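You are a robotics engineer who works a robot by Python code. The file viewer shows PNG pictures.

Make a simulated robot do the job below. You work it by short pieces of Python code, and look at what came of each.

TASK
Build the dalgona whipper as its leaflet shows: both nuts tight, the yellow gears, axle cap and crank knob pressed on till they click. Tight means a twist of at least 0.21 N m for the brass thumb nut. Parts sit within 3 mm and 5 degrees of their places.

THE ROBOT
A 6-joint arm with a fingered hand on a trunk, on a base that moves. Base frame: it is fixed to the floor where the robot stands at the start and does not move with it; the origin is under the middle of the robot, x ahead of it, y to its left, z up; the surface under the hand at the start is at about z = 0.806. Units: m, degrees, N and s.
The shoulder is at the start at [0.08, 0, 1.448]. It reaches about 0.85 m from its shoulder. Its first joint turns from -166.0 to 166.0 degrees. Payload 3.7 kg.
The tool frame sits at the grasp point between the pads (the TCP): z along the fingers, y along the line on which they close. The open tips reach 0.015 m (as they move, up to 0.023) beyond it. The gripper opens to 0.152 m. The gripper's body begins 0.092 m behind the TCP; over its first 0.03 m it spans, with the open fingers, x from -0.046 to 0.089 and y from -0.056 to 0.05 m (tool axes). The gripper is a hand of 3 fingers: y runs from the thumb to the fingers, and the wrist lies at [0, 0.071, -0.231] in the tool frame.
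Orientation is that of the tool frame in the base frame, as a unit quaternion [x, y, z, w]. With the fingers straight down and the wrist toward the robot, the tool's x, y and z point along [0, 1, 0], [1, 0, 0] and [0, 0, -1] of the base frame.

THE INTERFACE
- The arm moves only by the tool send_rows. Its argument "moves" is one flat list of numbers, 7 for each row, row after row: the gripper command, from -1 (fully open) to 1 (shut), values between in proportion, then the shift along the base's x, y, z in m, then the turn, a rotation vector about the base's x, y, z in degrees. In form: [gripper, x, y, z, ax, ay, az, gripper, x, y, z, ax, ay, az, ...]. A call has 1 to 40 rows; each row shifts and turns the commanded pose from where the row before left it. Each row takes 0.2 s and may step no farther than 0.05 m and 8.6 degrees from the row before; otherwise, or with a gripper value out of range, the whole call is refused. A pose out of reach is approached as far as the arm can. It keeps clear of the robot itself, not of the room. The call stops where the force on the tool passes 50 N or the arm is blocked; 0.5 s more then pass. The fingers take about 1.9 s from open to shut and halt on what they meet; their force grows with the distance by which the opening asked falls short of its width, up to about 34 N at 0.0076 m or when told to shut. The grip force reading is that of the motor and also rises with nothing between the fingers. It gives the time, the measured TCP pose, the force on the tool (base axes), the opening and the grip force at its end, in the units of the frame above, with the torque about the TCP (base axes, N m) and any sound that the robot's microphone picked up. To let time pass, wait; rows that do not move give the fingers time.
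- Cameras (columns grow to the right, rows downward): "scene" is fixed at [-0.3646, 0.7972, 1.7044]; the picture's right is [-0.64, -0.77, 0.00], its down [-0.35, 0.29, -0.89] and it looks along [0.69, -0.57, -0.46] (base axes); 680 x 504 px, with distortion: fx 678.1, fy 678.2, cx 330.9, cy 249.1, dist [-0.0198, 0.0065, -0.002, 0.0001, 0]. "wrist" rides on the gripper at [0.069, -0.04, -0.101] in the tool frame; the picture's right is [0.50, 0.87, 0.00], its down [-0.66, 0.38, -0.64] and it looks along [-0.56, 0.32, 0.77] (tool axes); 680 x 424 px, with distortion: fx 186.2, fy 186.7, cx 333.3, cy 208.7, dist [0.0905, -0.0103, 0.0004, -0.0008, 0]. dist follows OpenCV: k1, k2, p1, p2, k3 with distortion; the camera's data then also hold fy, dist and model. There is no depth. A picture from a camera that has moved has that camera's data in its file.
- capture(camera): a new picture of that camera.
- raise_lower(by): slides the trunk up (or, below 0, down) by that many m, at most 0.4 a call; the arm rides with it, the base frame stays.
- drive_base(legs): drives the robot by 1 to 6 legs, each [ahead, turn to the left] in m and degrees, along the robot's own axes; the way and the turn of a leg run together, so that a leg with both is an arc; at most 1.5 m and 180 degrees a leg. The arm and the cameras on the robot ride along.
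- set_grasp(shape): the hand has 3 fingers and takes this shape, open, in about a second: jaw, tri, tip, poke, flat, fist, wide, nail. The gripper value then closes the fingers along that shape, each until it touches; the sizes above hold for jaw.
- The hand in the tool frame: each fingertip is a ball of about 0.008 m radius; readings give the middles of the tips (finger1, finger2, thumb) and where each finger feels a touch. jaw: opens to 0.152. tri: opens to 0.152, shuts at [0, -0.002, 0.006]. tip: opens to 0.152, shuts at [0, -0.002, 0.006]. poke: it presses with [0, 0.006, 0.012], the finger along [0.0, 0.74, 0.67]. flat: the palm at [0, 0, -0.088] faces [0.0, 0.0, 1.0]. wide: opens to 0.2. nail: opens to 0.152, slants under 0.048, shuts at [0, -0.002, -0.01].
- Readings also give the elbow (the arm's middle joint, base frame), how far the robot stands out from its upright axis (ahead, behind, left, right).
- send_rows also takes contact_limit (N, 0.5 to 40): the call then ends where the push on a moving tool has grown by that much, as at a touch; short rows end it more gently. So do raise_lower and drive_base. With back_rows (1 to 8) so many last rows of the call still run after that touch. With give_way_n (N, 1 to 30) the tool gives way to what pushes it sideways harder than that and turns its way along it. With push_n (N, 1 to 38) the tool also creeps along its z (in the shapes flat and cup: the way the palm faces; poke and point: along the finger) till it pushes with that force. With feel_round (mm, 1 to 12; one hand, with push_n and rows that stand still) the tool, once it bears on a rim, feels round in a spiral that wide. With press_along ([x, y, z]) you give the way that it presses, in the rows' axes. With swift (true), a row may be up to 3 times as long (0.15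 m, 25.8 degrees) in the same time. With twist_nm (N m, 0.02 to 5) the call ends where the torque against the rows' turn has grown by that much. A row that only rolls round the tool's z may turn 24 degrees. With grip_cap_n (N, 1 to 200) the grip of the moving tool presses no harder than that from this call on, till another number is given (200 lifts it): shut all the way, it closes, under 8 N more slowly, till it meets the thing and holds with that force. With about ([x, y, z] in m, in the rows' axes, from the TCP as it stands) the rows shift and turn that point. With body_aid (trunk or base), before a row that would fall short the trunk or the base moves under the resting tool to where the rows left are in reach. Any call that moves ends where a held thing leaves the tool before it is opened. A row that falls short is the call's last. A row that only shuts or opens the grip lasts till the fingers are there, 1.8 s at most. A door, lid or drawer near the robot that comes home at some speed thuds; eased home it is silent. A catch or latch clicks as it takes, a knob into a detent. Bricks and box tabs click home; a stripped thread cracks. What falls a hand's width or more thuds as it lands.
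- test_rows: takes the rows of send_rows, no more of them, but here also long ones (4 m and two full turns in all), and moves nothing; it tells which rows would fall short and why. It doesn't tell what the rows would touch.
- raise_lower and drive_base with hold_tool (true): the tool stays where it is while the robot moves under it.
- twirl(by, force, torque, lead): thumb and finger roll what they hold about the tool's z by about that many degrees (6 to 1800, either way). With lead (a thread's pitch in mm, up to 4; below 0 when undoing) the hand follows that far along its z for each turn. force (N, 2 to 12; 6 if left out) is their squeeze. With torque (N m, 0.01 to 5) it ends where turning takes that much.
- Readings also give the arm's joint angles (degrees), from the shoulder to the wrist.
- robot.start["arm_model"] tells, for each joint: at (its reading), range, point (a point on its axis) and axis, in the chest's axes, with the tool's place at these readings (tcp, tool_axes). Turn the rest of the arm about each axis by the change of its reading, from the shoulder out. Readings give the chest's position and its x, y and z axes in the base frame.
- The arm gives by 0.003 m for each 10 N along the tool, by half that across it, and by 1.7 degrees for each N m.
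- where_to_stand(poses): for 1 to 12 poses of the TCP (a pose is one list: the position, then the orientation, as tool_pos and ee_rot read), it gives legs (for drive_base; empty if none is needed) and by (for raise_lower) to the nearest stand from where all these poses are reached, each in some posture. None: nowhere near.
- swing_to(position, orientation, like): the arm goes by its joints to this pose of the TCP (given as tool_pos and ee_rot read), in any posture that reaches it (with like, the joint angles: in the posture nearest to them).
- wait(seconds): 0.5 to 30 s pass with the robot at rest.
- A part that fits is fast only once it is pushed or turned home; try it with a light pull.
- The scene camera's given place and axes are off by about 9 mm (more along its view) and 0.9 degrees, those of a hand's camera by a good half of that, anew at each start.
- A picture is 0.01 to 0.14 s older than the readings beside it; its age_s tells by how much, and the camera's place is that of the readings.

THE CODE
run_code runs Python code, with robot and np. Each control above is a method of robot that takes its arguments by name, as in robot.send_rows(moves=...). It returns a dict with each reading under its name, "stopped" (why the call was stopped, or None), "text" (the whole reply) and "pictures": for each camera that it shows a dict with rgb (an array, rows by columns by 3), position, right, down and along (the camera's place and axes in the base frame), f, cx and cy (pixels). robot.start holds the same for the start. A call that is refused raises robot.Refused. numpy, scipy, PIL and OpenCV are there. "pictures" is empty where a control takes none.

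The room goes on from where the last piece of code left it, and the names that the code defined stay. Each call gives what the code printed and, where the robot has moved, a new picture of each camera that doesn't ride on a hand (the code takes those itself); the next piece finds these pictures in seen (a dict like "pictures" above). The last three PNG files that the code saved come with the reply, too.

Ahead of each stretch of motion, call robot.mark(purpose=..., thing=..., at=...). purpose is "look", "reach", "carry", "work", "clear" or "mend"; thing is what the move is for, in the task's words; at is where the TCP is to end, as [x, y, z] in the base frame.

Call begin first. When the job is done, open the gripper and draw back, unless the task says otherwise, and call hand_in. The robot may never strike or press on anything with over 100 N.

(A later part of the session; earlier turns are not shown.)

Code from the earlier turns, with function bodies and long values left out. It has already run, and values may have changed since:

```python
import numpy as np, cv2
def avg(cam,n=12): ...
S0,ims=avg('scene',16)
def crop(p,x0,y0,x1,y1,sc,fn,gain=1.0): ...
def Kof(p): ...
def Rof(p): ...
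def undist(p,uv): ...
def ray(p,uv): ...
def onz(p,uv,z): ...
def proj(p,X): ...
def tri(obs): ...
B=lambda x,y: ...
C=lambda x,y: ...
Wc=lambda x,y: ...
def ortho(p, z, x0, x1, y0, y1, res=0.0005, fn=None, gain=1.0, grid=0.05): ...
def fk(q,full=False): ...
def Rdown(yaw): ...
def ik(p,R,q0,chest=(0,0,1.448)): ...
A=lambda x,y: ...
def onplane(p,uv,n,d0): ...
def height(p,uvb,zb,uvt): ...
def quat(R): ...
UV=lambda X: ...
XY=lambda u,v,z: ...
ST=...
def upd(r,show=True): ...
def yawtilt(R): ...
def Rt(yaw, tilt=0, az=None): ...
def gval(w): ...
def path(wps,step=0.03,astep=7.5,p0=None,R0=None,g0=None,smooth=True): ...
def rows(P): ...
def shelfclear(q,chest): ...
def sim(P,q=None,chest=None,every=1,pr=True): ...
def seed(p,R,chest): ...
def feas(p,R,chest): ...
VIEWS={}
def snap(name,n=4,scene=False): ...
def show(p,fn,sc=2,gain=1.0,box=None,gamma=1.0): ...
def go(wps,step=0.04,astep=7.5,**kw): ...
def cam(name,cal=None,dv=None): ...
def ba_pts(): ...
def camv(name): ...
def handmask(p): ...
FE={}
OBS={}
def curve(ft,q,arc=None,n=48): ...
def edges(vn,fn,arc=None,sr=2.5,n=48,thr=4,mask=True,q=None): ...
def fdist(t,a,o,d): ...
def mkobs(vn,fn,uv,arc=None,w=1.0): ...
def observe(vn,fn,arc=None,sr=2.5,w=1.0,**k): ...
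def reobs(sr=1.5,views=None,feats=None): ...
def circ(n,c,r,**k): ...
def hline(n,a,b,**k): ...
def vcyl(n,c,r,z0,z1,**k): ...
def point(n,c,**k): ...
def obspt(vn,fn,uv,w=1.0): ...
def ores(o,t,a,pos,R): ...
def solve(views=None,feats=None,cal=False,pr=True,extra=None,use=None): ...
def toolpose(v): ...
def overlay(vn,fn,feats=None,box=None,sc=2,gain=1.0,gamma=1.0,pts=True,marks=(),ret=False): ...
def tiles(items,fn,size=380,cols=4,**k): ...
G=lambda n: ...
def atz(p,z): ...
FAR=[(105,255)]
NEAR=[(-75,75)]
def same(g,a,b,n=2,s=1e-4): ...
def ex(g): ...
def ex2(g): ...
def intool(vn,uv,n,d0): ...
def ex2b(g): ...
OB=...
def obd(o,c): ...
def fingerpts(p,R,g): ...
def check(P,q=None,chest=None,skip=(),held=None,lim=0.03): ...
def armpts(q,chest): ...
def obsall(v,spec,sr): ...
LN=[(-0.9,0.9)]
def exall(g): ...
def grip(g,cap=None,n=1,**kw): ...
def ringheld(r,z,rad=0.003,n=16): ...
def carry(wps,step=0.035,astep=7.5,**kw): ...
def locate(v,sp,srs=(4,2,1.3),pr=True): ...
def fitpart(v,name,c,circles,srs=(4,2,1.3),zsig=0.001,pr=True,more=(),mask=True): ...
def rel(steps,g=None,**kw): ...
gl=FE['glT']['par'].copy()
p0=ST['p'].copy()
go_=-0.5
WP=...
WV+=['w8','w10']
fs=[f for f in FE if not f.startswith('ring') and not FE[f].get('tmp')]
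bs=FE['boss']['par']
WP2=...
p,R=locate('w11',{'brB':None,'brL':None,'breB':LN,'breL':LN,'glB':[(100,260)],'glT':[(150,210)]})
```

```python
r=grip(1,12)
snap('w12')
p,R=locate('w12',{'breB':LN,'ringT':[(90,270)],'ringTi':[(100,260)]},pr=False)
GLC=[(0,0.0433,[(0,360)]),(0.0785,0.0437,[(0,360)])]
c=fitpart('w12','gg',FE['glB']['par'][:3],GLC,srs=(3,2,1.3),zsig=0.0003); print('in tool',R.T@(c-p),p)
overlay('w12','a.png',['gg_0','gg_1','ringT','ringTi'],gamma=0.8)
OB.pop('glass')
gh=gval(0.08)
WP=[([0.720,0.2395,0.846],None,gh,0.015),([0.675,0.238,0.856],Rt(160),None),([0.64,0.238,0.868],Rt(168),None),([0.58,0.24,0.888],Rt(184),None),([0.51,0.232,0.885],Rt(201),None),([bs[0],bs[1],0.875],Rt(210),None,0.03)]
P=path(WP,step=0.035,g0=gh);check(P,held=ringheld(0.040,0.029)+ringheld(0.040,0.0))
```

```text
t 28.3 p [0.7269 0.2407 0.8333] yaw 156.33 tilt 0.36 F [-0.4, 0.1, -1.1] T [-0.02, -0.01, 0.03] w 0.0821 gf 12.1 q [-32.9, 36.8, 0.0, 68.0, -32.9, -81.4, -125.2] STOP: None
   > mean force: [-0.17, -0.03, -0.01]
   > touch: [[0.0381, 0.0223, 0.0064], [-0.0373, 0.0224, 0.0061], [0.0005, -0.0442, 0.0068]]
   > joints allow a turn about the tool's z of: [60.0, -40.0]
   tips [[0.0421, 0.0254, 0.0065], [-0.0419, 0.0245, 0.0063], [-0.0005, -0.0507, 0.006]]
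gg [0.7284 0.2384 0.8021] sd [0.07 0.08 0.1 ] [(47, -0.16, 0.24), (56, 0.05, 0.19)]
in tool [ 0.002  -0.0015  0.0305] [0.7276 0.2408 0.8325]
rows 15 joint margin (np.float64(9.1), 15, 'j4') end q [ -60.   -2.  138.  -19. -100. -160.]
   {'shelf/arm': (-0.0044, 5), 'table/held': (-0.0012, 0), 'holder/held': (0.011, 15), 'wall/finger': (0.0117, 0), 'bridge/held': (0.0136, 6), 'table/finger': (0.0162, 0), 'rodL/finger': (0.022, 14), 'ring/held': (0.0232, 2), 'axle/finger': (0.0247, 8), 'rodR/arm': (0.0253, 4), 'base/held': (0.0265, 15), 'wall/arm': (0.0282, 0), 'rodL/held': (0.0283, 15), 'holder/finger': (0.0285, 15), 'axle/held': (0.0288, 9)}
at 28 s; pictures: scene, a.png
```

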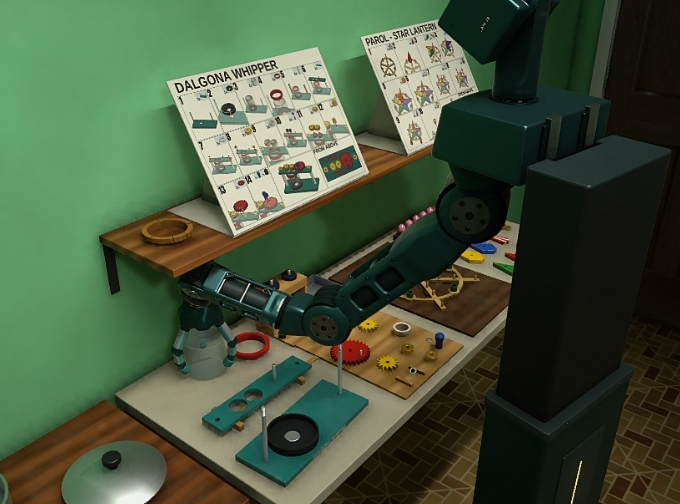

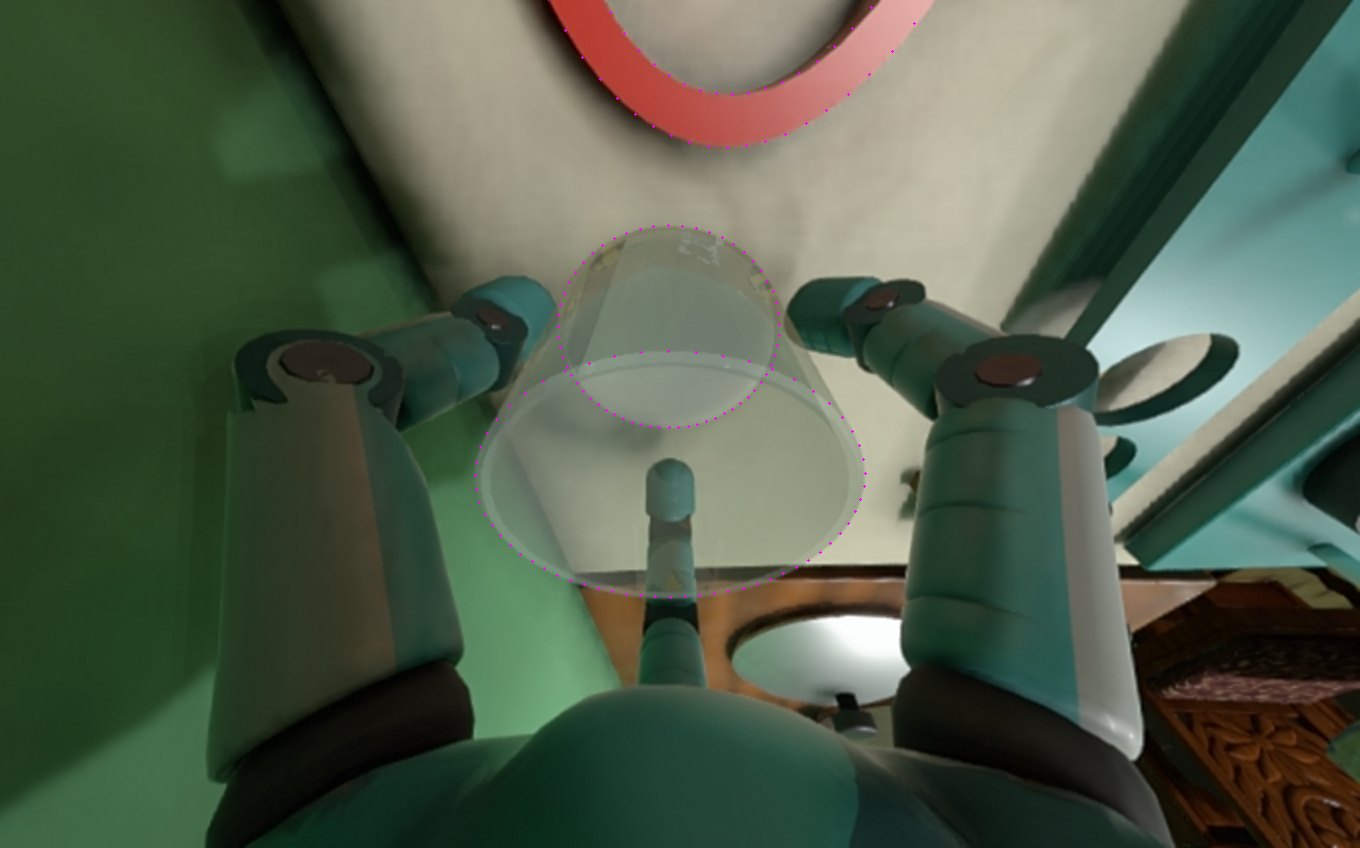

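```python
ST['p']=np.array([0.7270,0.2407,0.8332]);ST['R']=Rt(156.2)
WP=[([0.720,0.2395,0.846],Rt(157,2,190),gh,0.015),([0.675,0.238,0.860],Rt(161,8,190),None),([0.64,0.238,0.872],Rt(168,10,190),None),([0.58,0.24,0.888],Rt(184,6,190),None),([0.51,0.232,0.885],Rt(201),None),([bs[0],bs[1],0.873],Rt(210),None,0.03)]
P=path(WP,step=0.035,g0=gh);check(P,held=ringheld(0.040,0.029)+ringheld(0.040,0.0))
```

```text
rows 14 joint margin (np.float64(9.2), 11, 'j7') end q [ -60.   -2.  138.  -19.  -99. -159.]
   {'table/held': (-0.0003, 0), 'holder/held': (0.009, 14), 'shelf/arm': (0.0093, 2), 'wall/finger': (0.012, 0), 'bridge/held': (0.0138, 5), 'table/finger': (0.0172, 0), 'rodL/finger': (0.022, 13), 'ring/held': (0.0231, 1), 'axle/finger': (0.0238, 7), 'rodR/arm': (0.0244, 2), 'base/held': (0.0245, 14), 'holder/finger': (0.0265, 14), 'wall/arm': (0.0278, 0), 'rodL/held': (0.0283, 14), 'bridge/finger': (0.0288, 5), 'axle/held': (0.0295, 9)}
at 28 s; pictures: none, as the robot has not moved
```

```python
robot.mark(purpose='carry',thing='glass',at=[float(bs[0]),float(bs[1]),0.853])
r=carry(WP)
snap('w13')
BASE1={'baseF':LN,'baseL':LN,'breF':LN,'breL':LN,'brL':None,'brB':None,'rodL':[(0.2,1)]}
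p,R=locate('w13',BASE1)
def tcenter(r,rad=None):
    t=np.array(r['touch'])[:,:2]; A_=np.c_[2*t,np.ones(3)]; s=np.linalg.solve(A_,(t**2).sum(1)); return np.r_[s[:2],np.sqrt(s[2]+s[:2]@s[:2])]
print(tcenter(r))
GLC=[(0,0.0438,[(0,360)]),(0.0785,0.0440,[(0,360)])]
c=fitpart('w13','gg',p+R@[0.0003,0,0.0318],GLC[1:],srs=(3,2,1.3),zsig=0.0003); print('in tool',R.T@(c-p))
h=fitpart('w13','hh',[bs[0],bs[1],0.8162],[(0,0.0489,[(-45,45)]),(0.0147,0.0489,[(95,165),(195,265)])],srs=(2,1.3),zsig=0.0002)
overlay('w13','a.png',[k[1] for k in OBS if k[0]=='w13']+['hh_0','hh_1','gg_0'],gamma=0.8)
```

```text
t 31.6 p [0.4249 0.236  0.8746] yaw 210.25 tilt 0.23 F [0.3, 0.8, -0.2] T [-0.02, 0.03, 0.01] w 0.0816 gf 12.2 q [-59.6, -1.9, 0.0, 137.6, -18.8, -99.0, -159.8] STOP: None
   > touch: [[0.0363, 0.022, 0.0058], [-0.0373, 0.0221, 0.0067], [-0.0005, -0.0442, 0.0056]]
   > joints allow a turn about the tool's z of: [40.0, -10.0]
w13 dtool mm [-2.   0.1  1.5] deg [ 0.02  0.12 -0.01] sd [0.3 0.2 0.1]
   {'baseF': (33, 0.13), 'baseL': (37, 0.07), 'breF': (14, 0.48), 'breL': (44, 0.04), 'brL': (48, 0.4), 'brB': (12, 0.18), 'rodL': (40, 0.13)}
   tool [0.4229 0.2361 0.8761] yaw 210.25 tilt 0.12 z axis [ 0.0014 -0.0016 -1.    ]
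[-0.0005 -0.0009  0.0433]
gg [0.4238 0.2359 0.844 ] sd [0.17 0.18 0.18] [(24, -0.07, 0.6)]
in tool [ 0.0005 -0.0006  0.0321]
hh [0.4227 0.2344 0.817 ] sd [0.14 0.17 0.44] [(14, 0.02, 0.18), (23, 0.24, 0.48)]
at 32 s; pictures: scene, a.png
```

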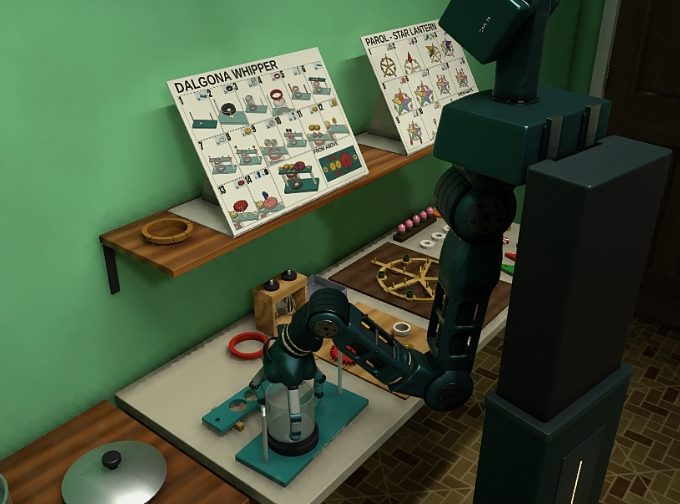

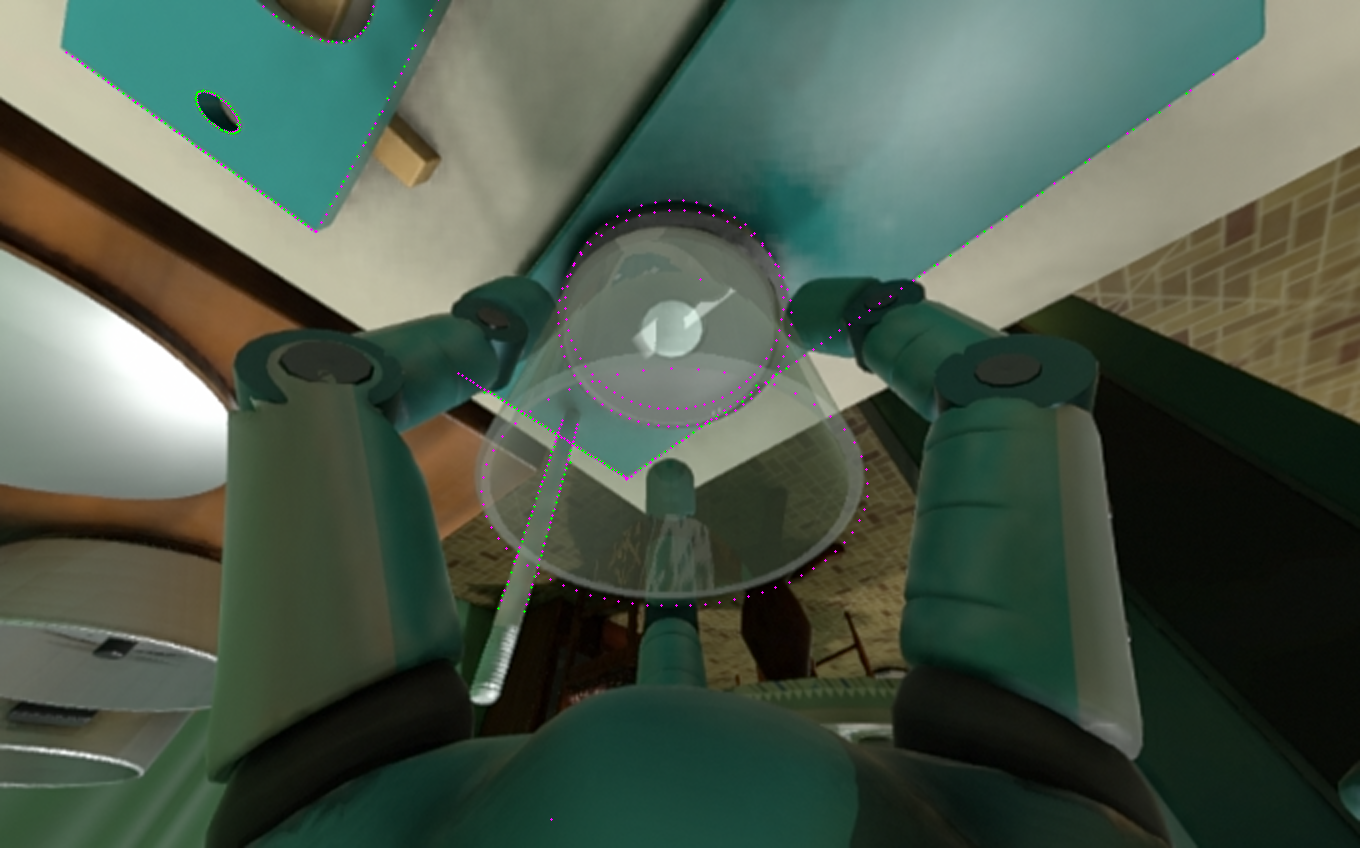

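```python
r=rel([(-0.0012,-0.0006,-0.006),(0,0,-0.005),(0,0,-0.005),(0,0,-0.004),(0,0,-0.002),(0,0,-0.002)],contact_limit=5)
snap('w14',scene=True)
p,R=locate('w14',BASE1)
overlay('w14','a.png',[],box=(200,80,480,330),sc=4,gamma=0.8)
show(VIEWS['Sw14'],'b.png',9,box=(240,370,350,480),gamma=0.7)
```

```text
t 33.5 p [0.4233 0.2344 0.8535] yaw 210.10 tilt 0.11 F [0.2, 0.5, 0.5] T [0.05, -0.05, 0.02] w 0.0815 gf 12.0 q [-59.8, -4.4, 0.0, 135.2, -18.6, -94.3, -157.9] STOP: stopped in row 6: the force on the tool changed by as much as was asked; the commanded pose now lies on the row's line, as far along as the tool got
   > touch: [[0.0367, 0.0223, 0.0063], [-0.0371, 0.0224, 0.0061], [0.0006, -0.0432, 0.0062]]
   > joints allow a turn about the tool's z of: [40.0, -10.0]
   > stopped in row 6: the force on the tool changed by as much as was asked; the commanded pose now lies on the row's line, as far along as the tool got
w14 dtool mm [ 0.7 -1.   1.8] deg [0.01 0.07 0.04] sd [0.2 0.2 0.1]
   {'baseF': (27, 0.07), 'baseL': (40, 0.06), 'breF': (13, 0.43), 'breL': (39, 0.13), 'brL': (48, 0.48), 'brB': (8, 0.19), 'rodL': (38, 0.1)}
   tool [0.424  0.2334 0.8553] yaw 210.14 tilt 0.06 z axis [ 0.0005 -0.0008 -1.    ]
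at 33 s; pictures: scene, a.png, b.png
```

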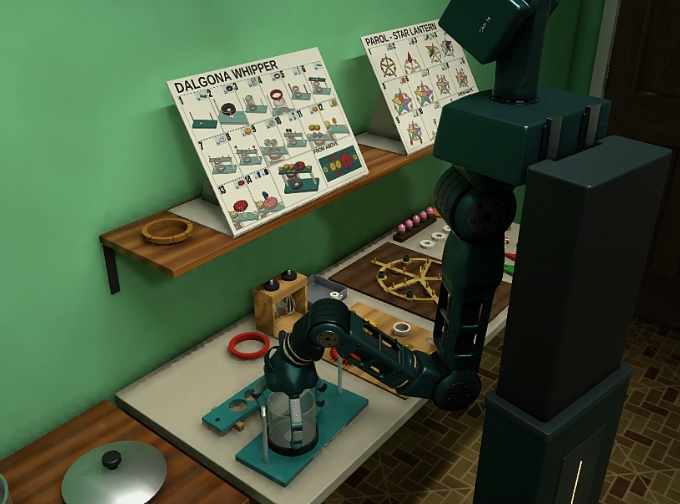

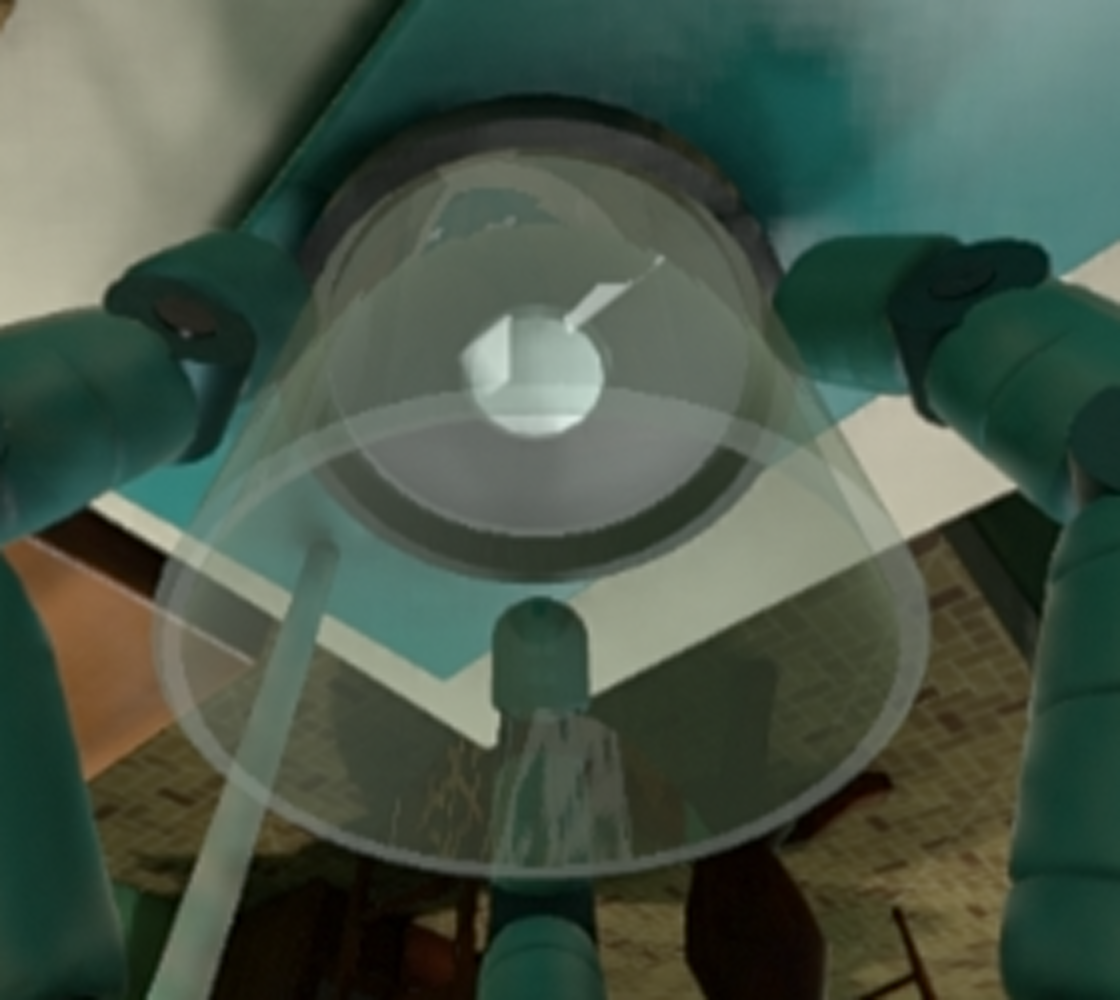

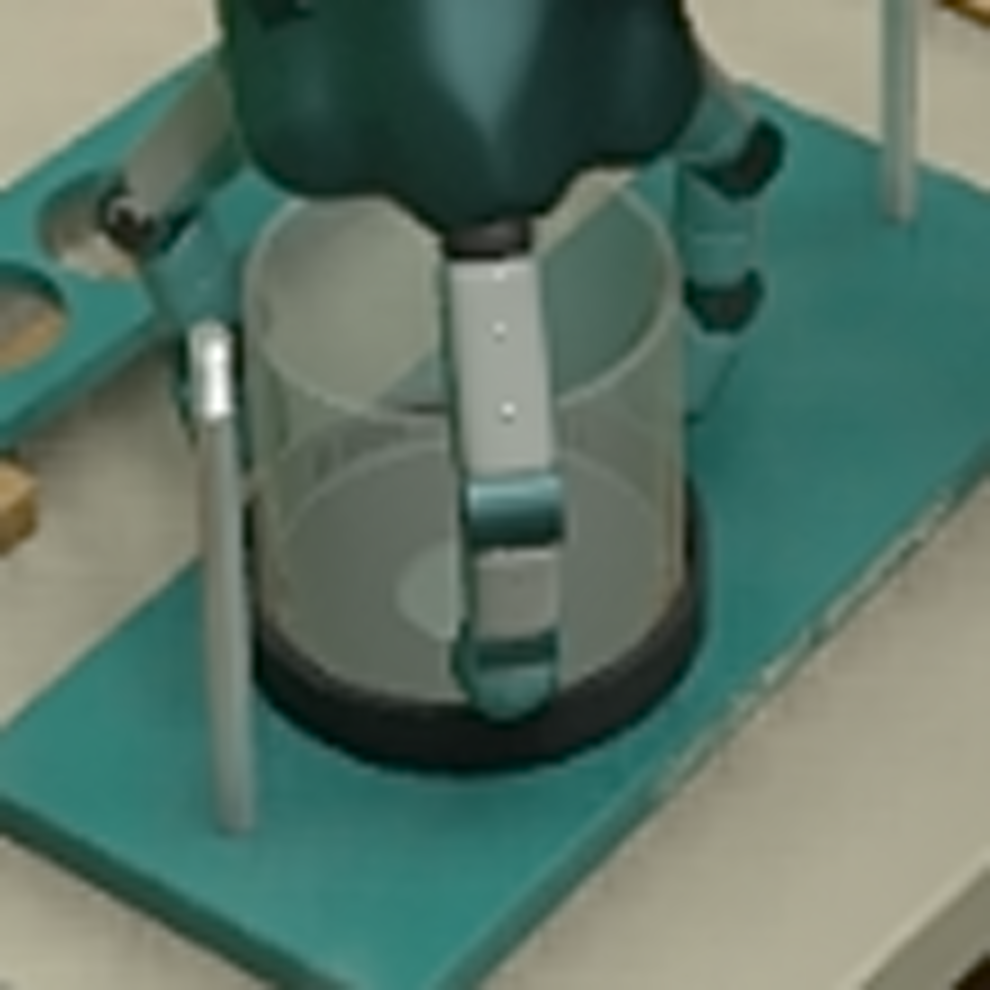

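```python
cS=camv('S0')
D=lambda x,y:(245+(x+.5)/14-.5,262+(y+.5)/14-.5)
b,t=height(cS,D(412,1050),0.8056,D(385,492));print('front left',UV(b),UV(t))
zt=t[2]
for n,uv in [('FL',D(385,492)),('FR',D(872,208)),('BL',D(118,378))]: print(n,UV(onz(cS,uv,zt)))
for n,uv in [('s1',D(373,255)),('s2',D(620,120))]: print(n,onz(cS,uv,0.9335),UV(onz(cS,uv,0.9335)))
print('cap',onz(cS,D(526,1048),0.8056),UV(onz(cS,D(526,1048),0.8056)))
FE['ringT']['par'],FE['ringTi']['par']
for v in ['w10','w11']:
    observe(v,'ringT',[(90,270)],sr=2);observe(v,'ringTi',[(100,260)],sr=2)
OBS.pop(('w12','ringT'));OBS.pop(('w12','ringTi'));OBS.pop(('w2','ringB'));OBS.pop(('S0','ringB'))
solve(None,['ringT','ringTi'],extra=lambda g:same(g,'ringT','ringTi',3))
show(VIEWS['w1'],'a.png',8,box=(370,220,480,350),gamma=0.8);show(VIEWS['w2'],'b.png',8,box=(180,180,300,300),gamma=0.8)
```

```text
front left [ 0.722  -0.0829  0.8056] [ 0.7222 -0.0827  0.9129]
FL [ 0.7222 -0.0827  0.9129]
FR [ 0.7214 -0.2014  0.9129]
BL [ 0.7805 -0.0816  0.9129]
s1 [0.7578 0.0385 0.9335] [ 0.7505 -0.1114  0.9335]
s2 [ 0.7684 -0.0194  0.9335] [ 0.7495 -0.1703  0.9335]
cap [0.7126 0.046  0.8056] [ 0.7077 -0.0952  0.8056]
Traceback (most recent call last):
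  File "code36", line 12, in <module>
    OBS.pop(('w12','ringT'));OBS.pop(('w12','ringTi'));OBS.pop(('w2','ringB'));OBS.pop(('S0','ringB'))
    ~~~~~~~^^^^^^^^^^^^^^^^^
KeyError: ('w12', 'ringT')
at 33 s; pictures: none, as the robot has not moved
```

```python
for k in [('w12','ringT'),('w12','ringTi'),('w2','ringB'),('S0','ringB')]: OBS.pop(k,None)
for v in ['w10','w11']:
    observe(v,'ringT',None,sr=2.5);observe(v,'ringTi',[(-35,35)],sr=2.5)
solve(None,['ringT','ringTi'],extra=lambda g:same(g,'ringT','ringTi',3))
rg=FE['ringT']['par'].copy()
OB['rack']=('b',0.7215,0.782,-0.202,-0.082,0.912)
OB['wh1']=('c',0.7578,0.0385,0.018,0.921);OB['wh2']=('c',0.7684,-0.0194,0.018,0.921);OB['wh1s']=('c',0.7578,0.0385,0.003,0.935);OB['wh2s']=('c',0.7684,-0.0194,0.003,0.935)
OB['cap']=('c',0.7126,0.046,0.0075,0.821);OB['glass']=('c',bs[0],bs[1],0.044,0.902)
OB['ring']=('c',rg[0],rg[1],0.046,0.816)
_ap=armpts
def armpts(q,chest):
    p,R,pts=fk(q,True); p=p+chest; pts=pts+chest
    ax=np.cross(pts[5]-pts[4],pts[6]-pts[5]); ax/=np.linalg.norm(ax)
    L=[(p+R@np.array([0,0,-0.122]),0.05),(p+R@np.array([0,0.012,-0.158]),0.036),(pts[6],0.036),(pts[5]+ax*0.018,0.035),(pts[5]-ax*0.018,0.035),(p+R@np.array([0.074,-0.043,-0.108]),0.015),(p+R@np.array([0.055,-0.032,-0.122]),0.014)]
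    for s in np.linspace(0.25,1,4): L.append((pts[4]*s+pts[5]*(1-s),0.046))
    L.append((pts[3],0.06))
    return L
for yaw in [135,145,155,165]:
    for off in [0,0.008]:
        a=np.radians(yaw-60); p=np.array([rg[0]+off*np.cos(a),rg[1]+off*np.sin(a),0.8195])
        print(yaw,off,end=' ');check([(p,Rt(yaw),-0.48)],q=seed(p,Rt(yaw),(0.166,0,1.36)),chest=(0.166,0,1.36),lim=0.015)
show(VIEWS['w1'],'a.png',8,box=(370,220,480,350),gamma=0.8);show(VIEWS['w2'],'b.png',8,box=(180,180,300,300),gamma=0.8)
```

```text
ringT [0.7262 0.1282 0.8159 0.0458] sd [0.1 0.1 0.2 0.1] {'w2': 0.11, 'S0': 0.09, 'w10': 0.2, 'w11': 0.3}
ringTi [0.7263 0.1281 0.8159 0.0367] sd [0.1 0.1 0.2 0.1] {'w2': 0.08, 'S0': 0.07, 'w11': 0.35}
135 0 rows 0 joint margin (np.float64(39.0), 0, 'j6') end q [ -22.   31.   60.  -38.  -76. -108.]
   {'rack/finger': (-0.0058, 0), 'table/finger': (0.0035, 0), 'ring/finger': (0.0102, 0), 'rack/arm': (0.0119, 0), 'wh1/finger': (0.0136, 0)}
135 0.008 rows 0 joint margin (np.float64(39.3), 0, 'j6') end q [ -23.   32.   58.  -38.  -76. -107.]
   {'rack/finger': (0.0014, 0), 'table/finger': (0.0035, 0), 'ring/finger': (0.0066, 0), 'rack/arm': (0.0091, 0)}
145 0 rows 0 joint margin (np.float64(43.9), 0, 'j6') end q [ -22.   28.   64.  -35.  -71. -118.]
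   {'rack/finger': (0.0022, 0), 'rack/arm': (0.0025, 0), 'table/finger': (0.0035, 0), 'wh1/arm': (0.007, 0), 'ring/finger': (0.0102, 0)}
145 0.008 rows 0 joint margin (np.float64(43.9), 0, 'j6') end q [ -23.   29.   63.  -35.  -71. -117.]
   {'rack/arm': (0.0016, 0), 'table/finger': (0.0035, 0), 'ring/finger': (0.0066, 0), 'wh1/arm': (0.008, 0), 'rack/finger': (0.0102, 0)}
155 0 rows 0 joint margin (np.float64(43.3), 0, 'j7') end q [ -21.   26.   67.  -30.  -66. -129.]
   {'wh1/arm': (-0.006, 0), 'rack/arm': (0.0005, 0), 'table/finger': (0.0035, 0), 'wh1s/arm': (0.0063, 0), 'ring/finger': (0.0102, 0), 'rack/finger': (0.0135, 0)}
155 0.008 rows 0 joint margin (np.float64(44.4), 0, 'j7') end q [ -22.   27.   67.  -31.  -67. -128.]
   {'wh1/arm': (-0.0035, 0), 'rack/arm': (0.0005, 0), 'table/finger': (0.0035, 0), 'ring/finger': (0.0066, 0), 'wh1s/arm': (0.0095, 0)}
165 0 rows 0 joint margin (np.float64(31.7), 0, 'j7') end q [ -20.   25.   70.  -24.  -62. -140.]
   {'wh1/arm': (-0.0085, 0), 'wh1s/arm': (-0.0064, 0), 'rack/arm': (0.0005, 0), 'table/finger': (0.0035, 0), 'ring/finger': (0.0102, 0)}
165 0.008 rows 0 joint margin (np.float64(32.8), 0, 'j7') end q [ -21.   25.   70.  -25.  -63. -139.]
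   {'wh1/arm': (-0.0085, 0), 'rack/arm': (0.0005, 0), 'wh1s/arm': (0.0006, 0), 'table/finger': (0.0035, 0), 'ring/finger': (0.0066, 0)}
at 33 s; pictures: a.png, b.png
```

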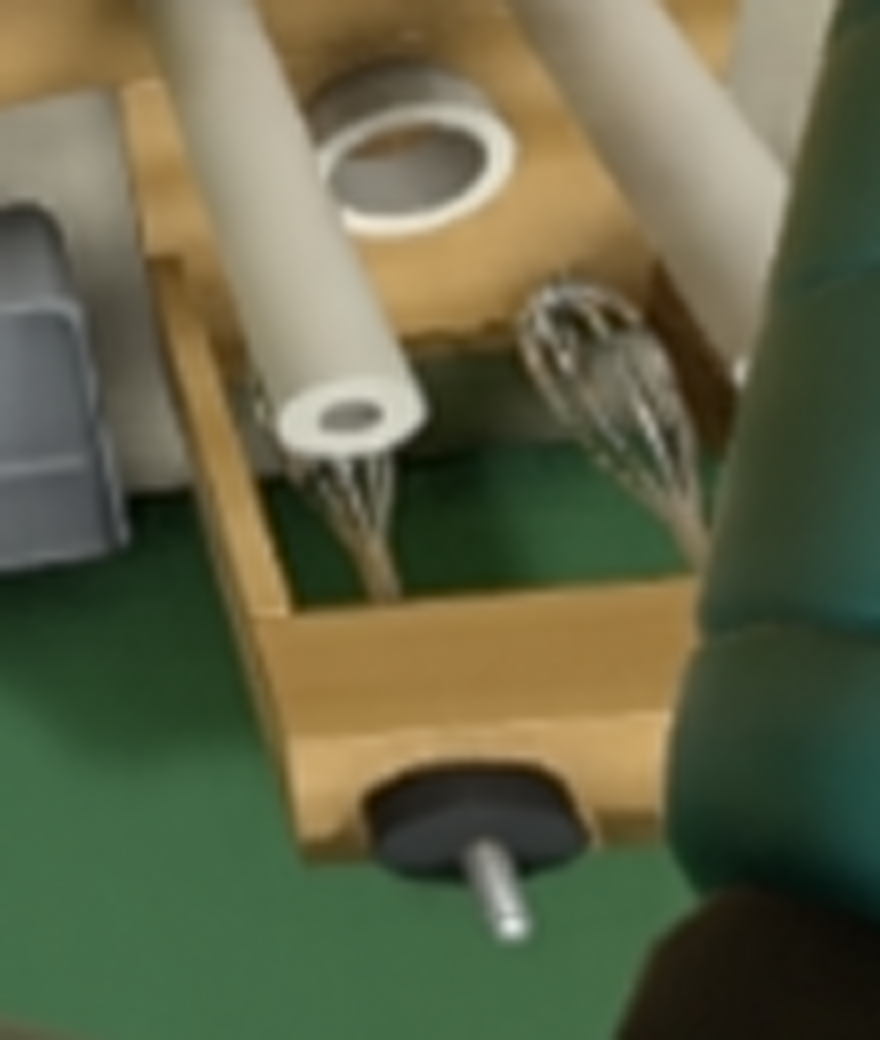

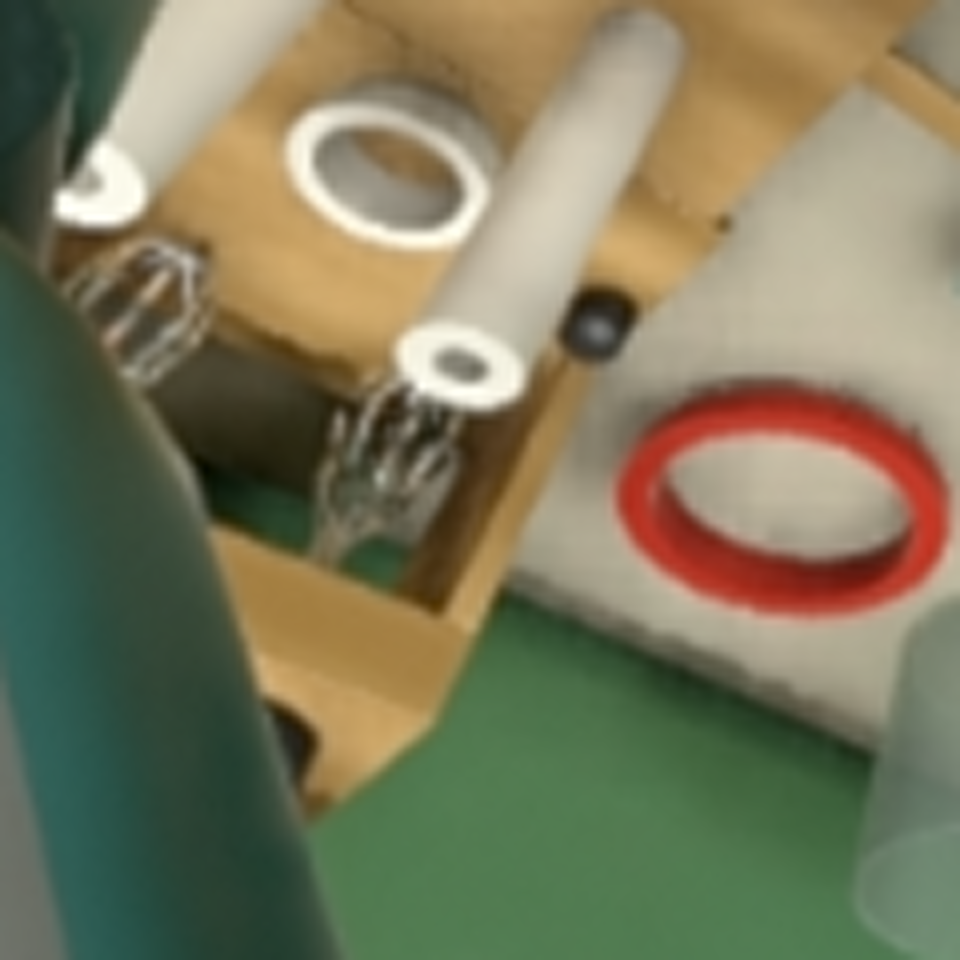

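```python
def handpts(p,R,g):
    return fingerpts(p,R,g)+[(p+R@np.array([0,0,-0.122]),0.05),(p+R@np.array([0.074,-0.043,-0.108]),0.015),(p+R@np.array([0.055,-0.032,-0.122]),0.014)]
def handclear(p,R,g,names):
    S=handpts(p,R,g); return {n:round(min(obd(OB[n],c)-r for c,r in S),4) for n in names}
out=[]
for yaw in range(134,152,2):
    for az in (100,120,140,160):
        for off in (0.004,0.007,0.01,0.013):
            p=np.array([rg[0]+off*np.cos(np.radians(az)),rg[1]+off*np.sin(np.radians(az)),0.8195])
            d=handclear(p,Rt(yaw),-0.56,['rack','wh1','ring','cap']); out.append((min(d.values()),yaw,az,off,d))
out.sort(key=lambda x:-x[0])
for o in out[:4]: print(o)
for o in [o for o in out if o[3]<0.008][:3]: print(o)
```

```text
(np.float64(0.006), 140, 100, 0.01, {'rack': np.float64(0.0065), 'wh1': np.float64(0.0179), 'ring': np.float64(0.006), 'cap': np.float64(0.0636)})
(np.float64(0.0058), 144, 140, 0.007, {'rack': np.float64(0.0058), 'wh1': np.float64(0.0143), 'ring': np.float64(0.0063), 'cap': np.float64(0.0621)})
(np.float64(0.0056), 138, 100, 0.01, {'rack': np.float64(0.0056), 'wh1': np.float64(0.0209), 'ring': np.float64(0.0057), 'cap': np.float64(0.0613)})
(np.float64(0.0054), 142, 120, 0.007, {'rack': np.float64(0.0054), 'wh1': np.float64(0.0157), 'ring': np.float64(0.0068), 'cap': np.float64(0.0622)})
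(np.float64(0.0058), 144, 140, 0.007, {'rack': np.float64(0.0058), 'wh1': np.float64(0.0143), 'ring': np.float64(0.0063), 'cap': np.float64(0.0621)})
(np.float64(0.0054), 142, 120, 0.007, {'rack': np.float64(0.0054), 'wh1': np.float64(0.0157), 'ring': np.float64(0.0068), 'cap': np.float64(0.0622)})
(np.float64(0.005), 146, 160, 0.007, {'rack': np.float64(0.005), 'wh1': np.float64(0.0122), 'ring': np.float64(0.0065), 'cap': np.float64(0.0604)})
at 33 s; pictures: none, as the robot has not moved
```

```python
pr_=np.array([rg[0]+0.0075*np.cos(np.radians(130)),rg[1]+0.0075*np.sin(np.radians(130)),0.8195]);print(pr_)
g_=-0.56
WP=[([0.50,0.232,0.93],Rt(197),g_),([0.57,0.225,0.895],Rt(175),g_),([0.63,0.205,0.856],Rt(152),g_),([0.69,0.165,0.846],Rt(143),g_),([pr_[0]-0.002,pr_[1]+0.004,0.842],Rt(143),g_)]
P=path(WP+[(pr_,None,None,0.012)],step=0.02,astep=4,p0=[0.4235,0.234,0.925],R0=Rt(210),g0=-0.5);check(P,chest=(0.166,0,1.354));
```

```text
[0.7214 0.1339 0.8195]
rows 25 joint margin (np.float64(11.9), 0, 'j4') end q [ -23.   28.   65.  -35.  -74. -116.]
   {'axle/finger': (-0.0055, 17), 'table/finger': (0.0035, 25), 'shelf/arm': (0.0042, 18), 'ring/finger': (0.006, 25), 'rack/finger': (0.0061, 25), 'rack/arm': (0.0063, 25), 'glass/finger': (0.0105, 1), 'bridge/finger': (0.011, 19), 'wh1/arm': (0.0154, 25), 'rodL/finger': (0.0201, 2), 'wh1/finger': (0.0261, 25), 'wh1s/arm': (0.0297, 25)}
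at 33 s; pictures: none, as the robot has not moved
```

```python
WP=[([0.50,0.236,0.93],Rt(197),g_),([0.56,0.24,0.89],Rt(178),g_),([0.62,0.232,0.852],Rt(156),g_),([0.68,0.20,0.845],Rt(144),g_),([0.71,0.165,0.842],Rt(143),g_),([pr_[0]-0.002,pr_[1]+0.005,0.841],Rt(143),g_)]
P=path(WP+[(pr_,None,None,0.012)],step=0.02,astep=4,p0=[0.4235,0.234,0.927],R0=Rt(210),g0=-0.5);check(P,chest=(0.166,0,1.356));
```

```text
rows 26 joint margin (np.float64(11.9), 0, 'j4') end q [ -23.   28.   65.  -35.  -74. -116.]
   {'table/finger': (0.0035, 26), 'ring/finger': (0.006, 26), 'rack/finger': (0.0061, 26), 'rack/arm': (0.0063, 26), 'shelf/arm': (0.0068, 17), 'axle/finger': (0.0071, 17), 'bridge/finger': (0.0093, 18), 'glass/finger': (0.012, 2), 'wh1/arm': (0.0154, 26), 'rodL/finger': (0.0183, 2), 'wh1/finger': (0.0261, 26), 'wh1s/arm': (0.0297, 26)}
at 33 s; pictures: none, as the robot has not moved
```

```python
WP[2]=([0.62,0.240,0.852],Rt(156),g_);WP[3]=([0.682,0.208,0.844],Rt(144),g_)
robot.mark(purpose='clear',thing='glass',at=[0.4235,0.234,0.927])
r=grip(-0.5)
r=upd(robot.raise_lower(by=0.073))
snap('w15',scene=True)
p,R=locate('w15',BASE1)
c=fitpart('w15','gg',[bs[0],bs[1],0.8215],[(0.0792,0.0436,[(0,360)])],srs=(3,2,1.3),zsig=0.0005,more=['Sw15'])
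overlay('w15','a.png',[k[1] for k in OBS if k[0]=='w15']+['gg_0'],gamma=0.8)
check(path(WP,step=0.02,astep=4));
```

```text
t 35.0 p [0.4233 0.2343 0.8531] yaw 210.16 tilt 0.11 F [0.1, -0.9, 0.1] T [0.0, 0.0, 0.01] w 0.1104 gf 0.0 q [-59.8, -4.4, 0.0, 135.1, -18.6, -94.4, -158.0] STOP: None
   > mean force: [0.19, 0.1, 0.76]
   > joints allow a turn about the tool's z of: [40.0, -10.0]
   tips [[0.0561, 0.0335, 0.0055], [-0.0557, 0.0317, 0.0067], [0.0003, -0.0645, 0.006]]
t 36.5 p [0.4233 0.235  0.9261] yaw 210.16 tilt 0.11 F [-0.1, -0.2, 0.2] T [0.0, 0.01, 0.02] w 0.1104 gf 0.0 q [-59.8, -4.6, 0.0, 134.9, -18.7, -94.1, -157.8] STOP: None
w15 dtool mm [-0.1 -0.7  0. ] deg [-0.03  0.02 -0.06] sd [0.4 0.3 0.2]
   {'baseF': (44, 0.1), 'baseL': (40, 0.05), 'breF': (15, 0.31), 'breL': (44, 0.03), 'brL': (48, 0.2), 'brB': (16, 0.12), 'rodL': (39, 0.12)}
   tool [0.4232 0.2343 0.9261] yaw 210.10 tilt 0.15 z axis [-0.0013 -0.0022 -1.    ]
gg [0.4236 0.2347 0.8226] sd [0.14 0.15 0.24] [(61, -0.18, 0.34), (60, 0.09, 0.32)]
rows 24 joint margin (np.float64(12.1), 0, 'j4') end q [ -23.   28.   70.  -35.  -78. -118.]
   {'shelf/arm': (0.007, 17), 'bridge/finger': (0.0085, 18), 'ring/finger': (0.011, 23), 'rack/finger': (0.0114, 24), 'glass/finger': (0.0116, 2), 'axle/finger': (0.0141, 17), 'rodL/finger': (0.0181, 2), 'table/finger': (0.025, 24), 'rack/arm': (0.0251, 24), 'wh1/arm': (0.0283, 24)}
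at 36 s; pictures: scene, a.png
```

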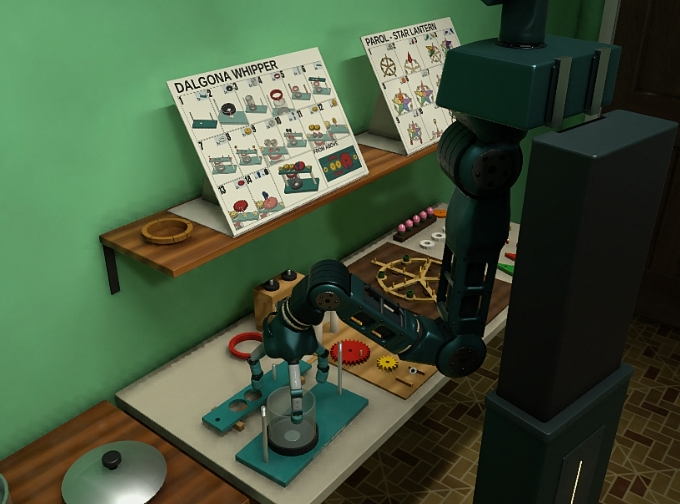

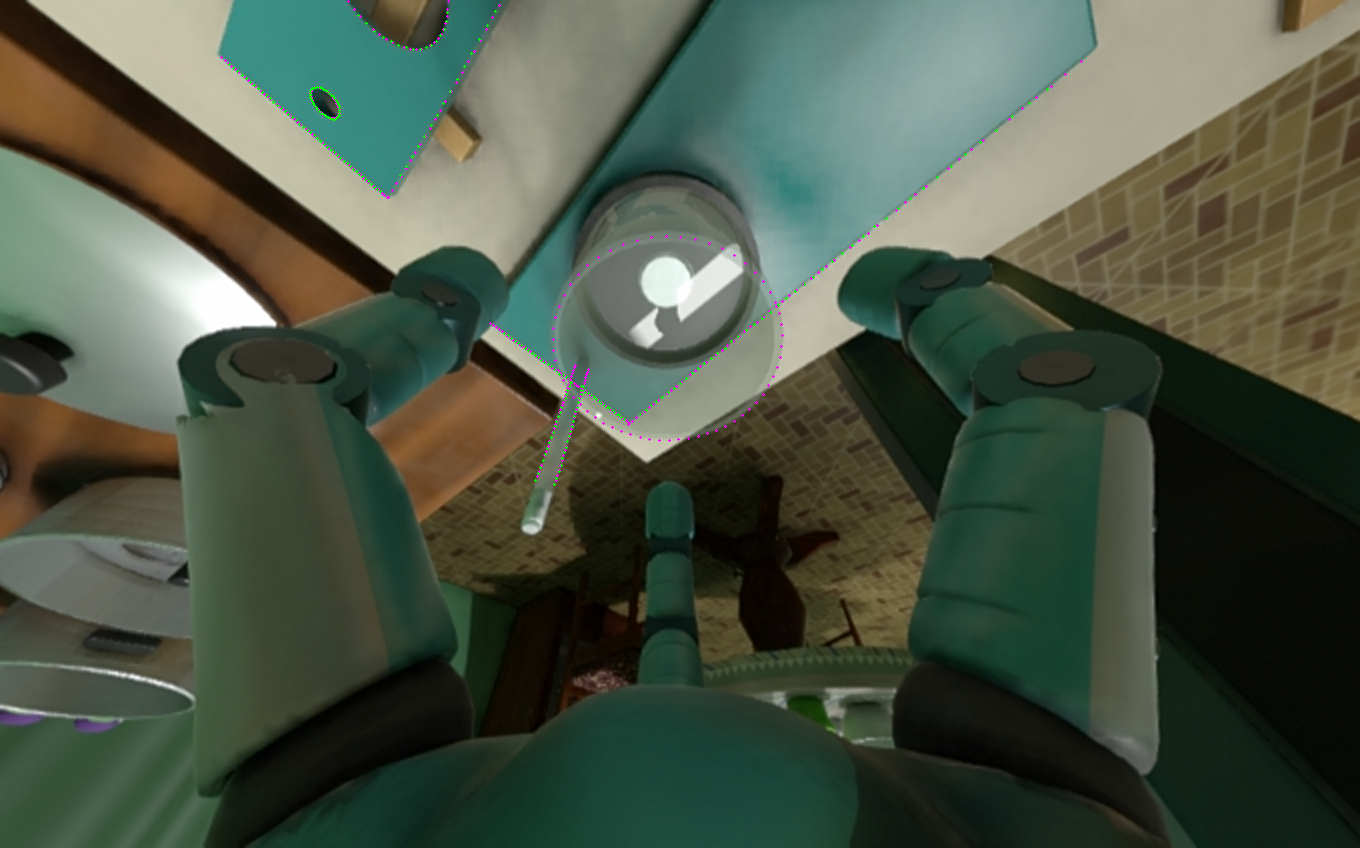

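```python
glassc=c.copy()
robot.mark(purpose='reach',thing='red ring',at=[float(x) for x in pr_])
r=go(WP,step=0.028,astep=6)
snap('w16',scene=True)
p,R=locate('w16',{'ringT':FAR,'ringTi':[(-80,80)],'breB':LN,'brA':None,'brB':None})
print('ring in tool',R.T@(FE['ringT']['par'][:3]-p))
overlay('w16','a.png',gamma=0.8)
show(VIEWS['Sw16'],'b.png',9,box=(200,265,320,385),gamma=0.7)
```

```text
t 40.4 p [0.7199 0.1394 0.8397] yaw 143.23 tilt 0.34 F [-0.8, -0.1, 1.0] T [0.02, -0.03, 0.02] w 0.1166 gf 0.0 q [-23.6, 27.8, 0.0, 69.7, -35.1, -77.7, -118.2] STOP: None
   > joints allow a turn about the tool's z of: [70.0, -40.0]
w16 dtool mm [-0.3  1.  -0.6] deg [ 0.03 -0.04 -0.  ] sd [0.4 0.3 0.3]
   {'ringT': (20, 0.06), 'ringTi': (22, 0.09)}
   tool [0.7196 0.1404 0.8391] yaw 143.23 tilt 0.34 z axis [ 0.0035 -0.0049 -1.    ]
ring in tool [ 0.0057 -0.0125  0.0233]
at 40 s; pictures: scene, a.png, b.png
```

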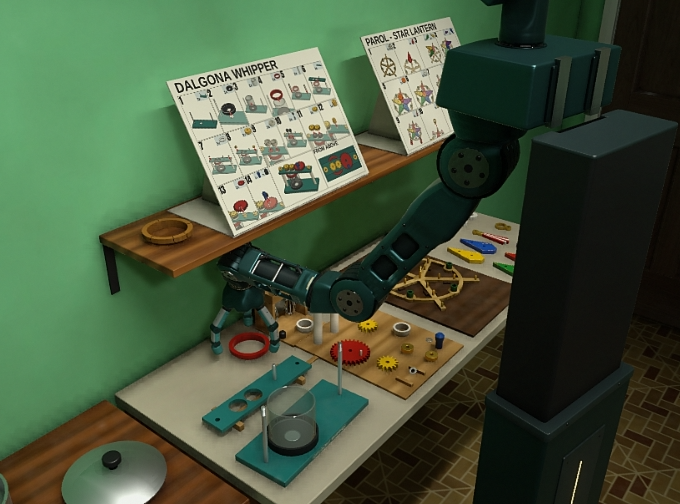

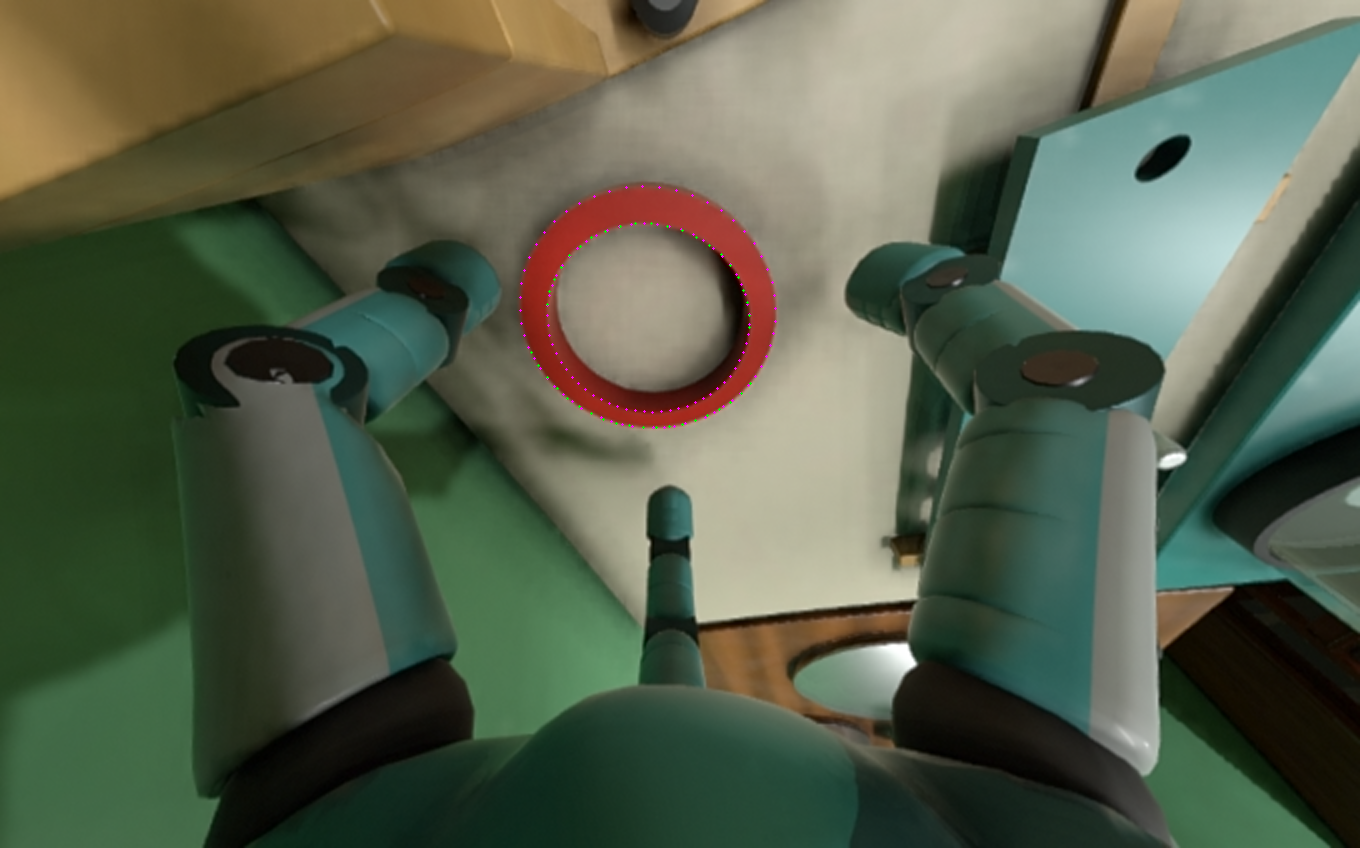

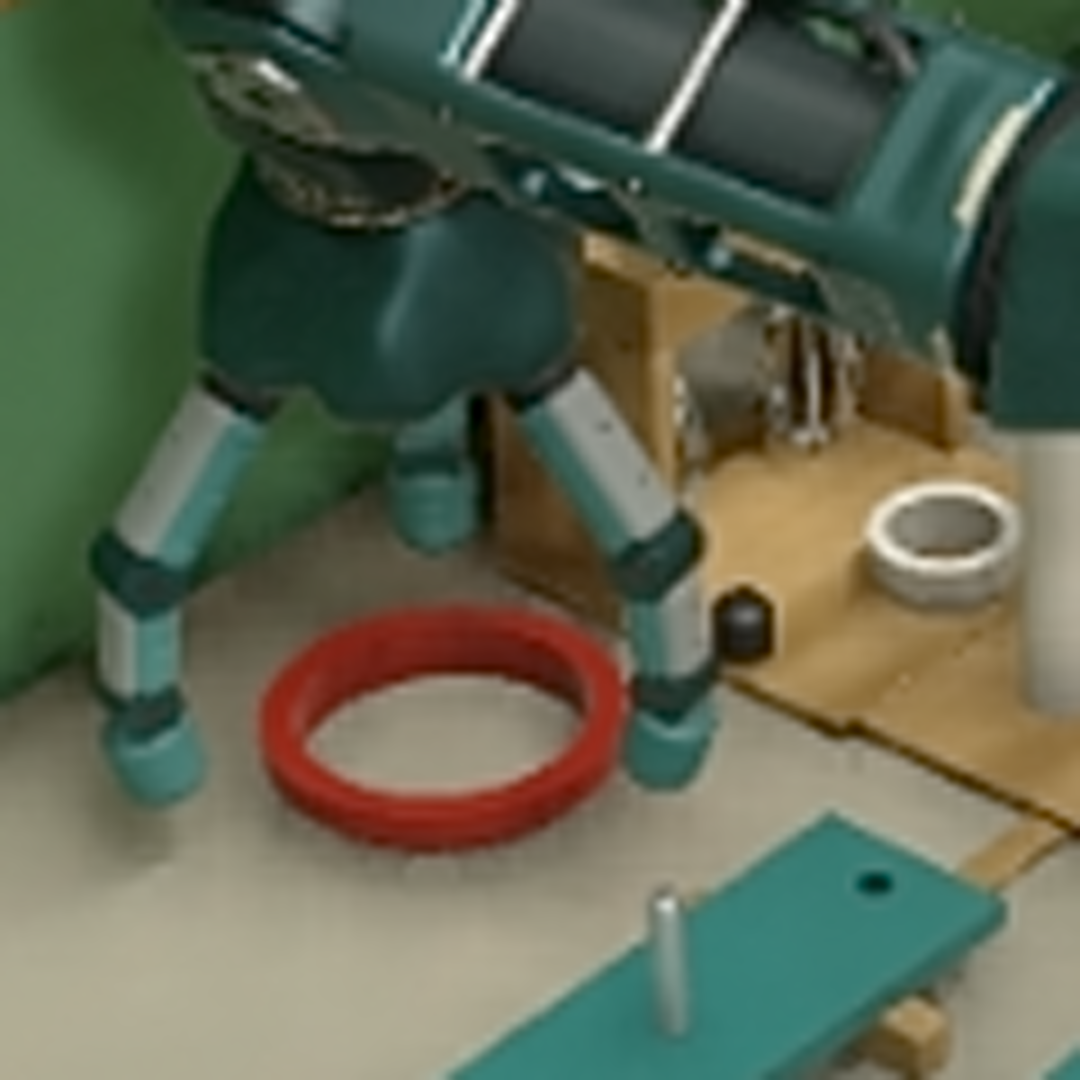

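```python
b,t=height(camv('w16'),Wc(607,76),0.8056,Wc(388,33));print(UV(b),UV(t)); print(tri([(camv('w16'),Wc(388,33)),(camv('S0'),D(385,492))]))
print('cap',onz(camv('w16'),Wc(665,-3),0.82))
ST['p'],ST['R']=toolpose('w16')
WPd=[([pr_[0],pr_[1]+0.001,0.830],Rt(143),g_),([pr_[0],pr_[1],0.8193],None,None)]
check(path(WPd,step=0.006),lim=0.012);
```

```text
[ 0.7253 -0.0845  0.8056] [ 0.7254 -0.0842  0.9113]
(array([0.7273, 0.0597, 0.9112]), array([0.0007, 0.0007]))
cap [0.7113 0.0504 0.82  ]
rows 4 joint margin (np.float64(37.8), 0, 'j6') end q [ -23.   28.   65.  -35.  -73. -116.]
   {'table/finger': (0.0033, 4), 'ring/finger': (0.0059, 3), 'rack/arm': (0.0061, 4), 'rack/finger': (0.0061, 4)}
at 40 s; pictures: none, as the robot has not moved
```

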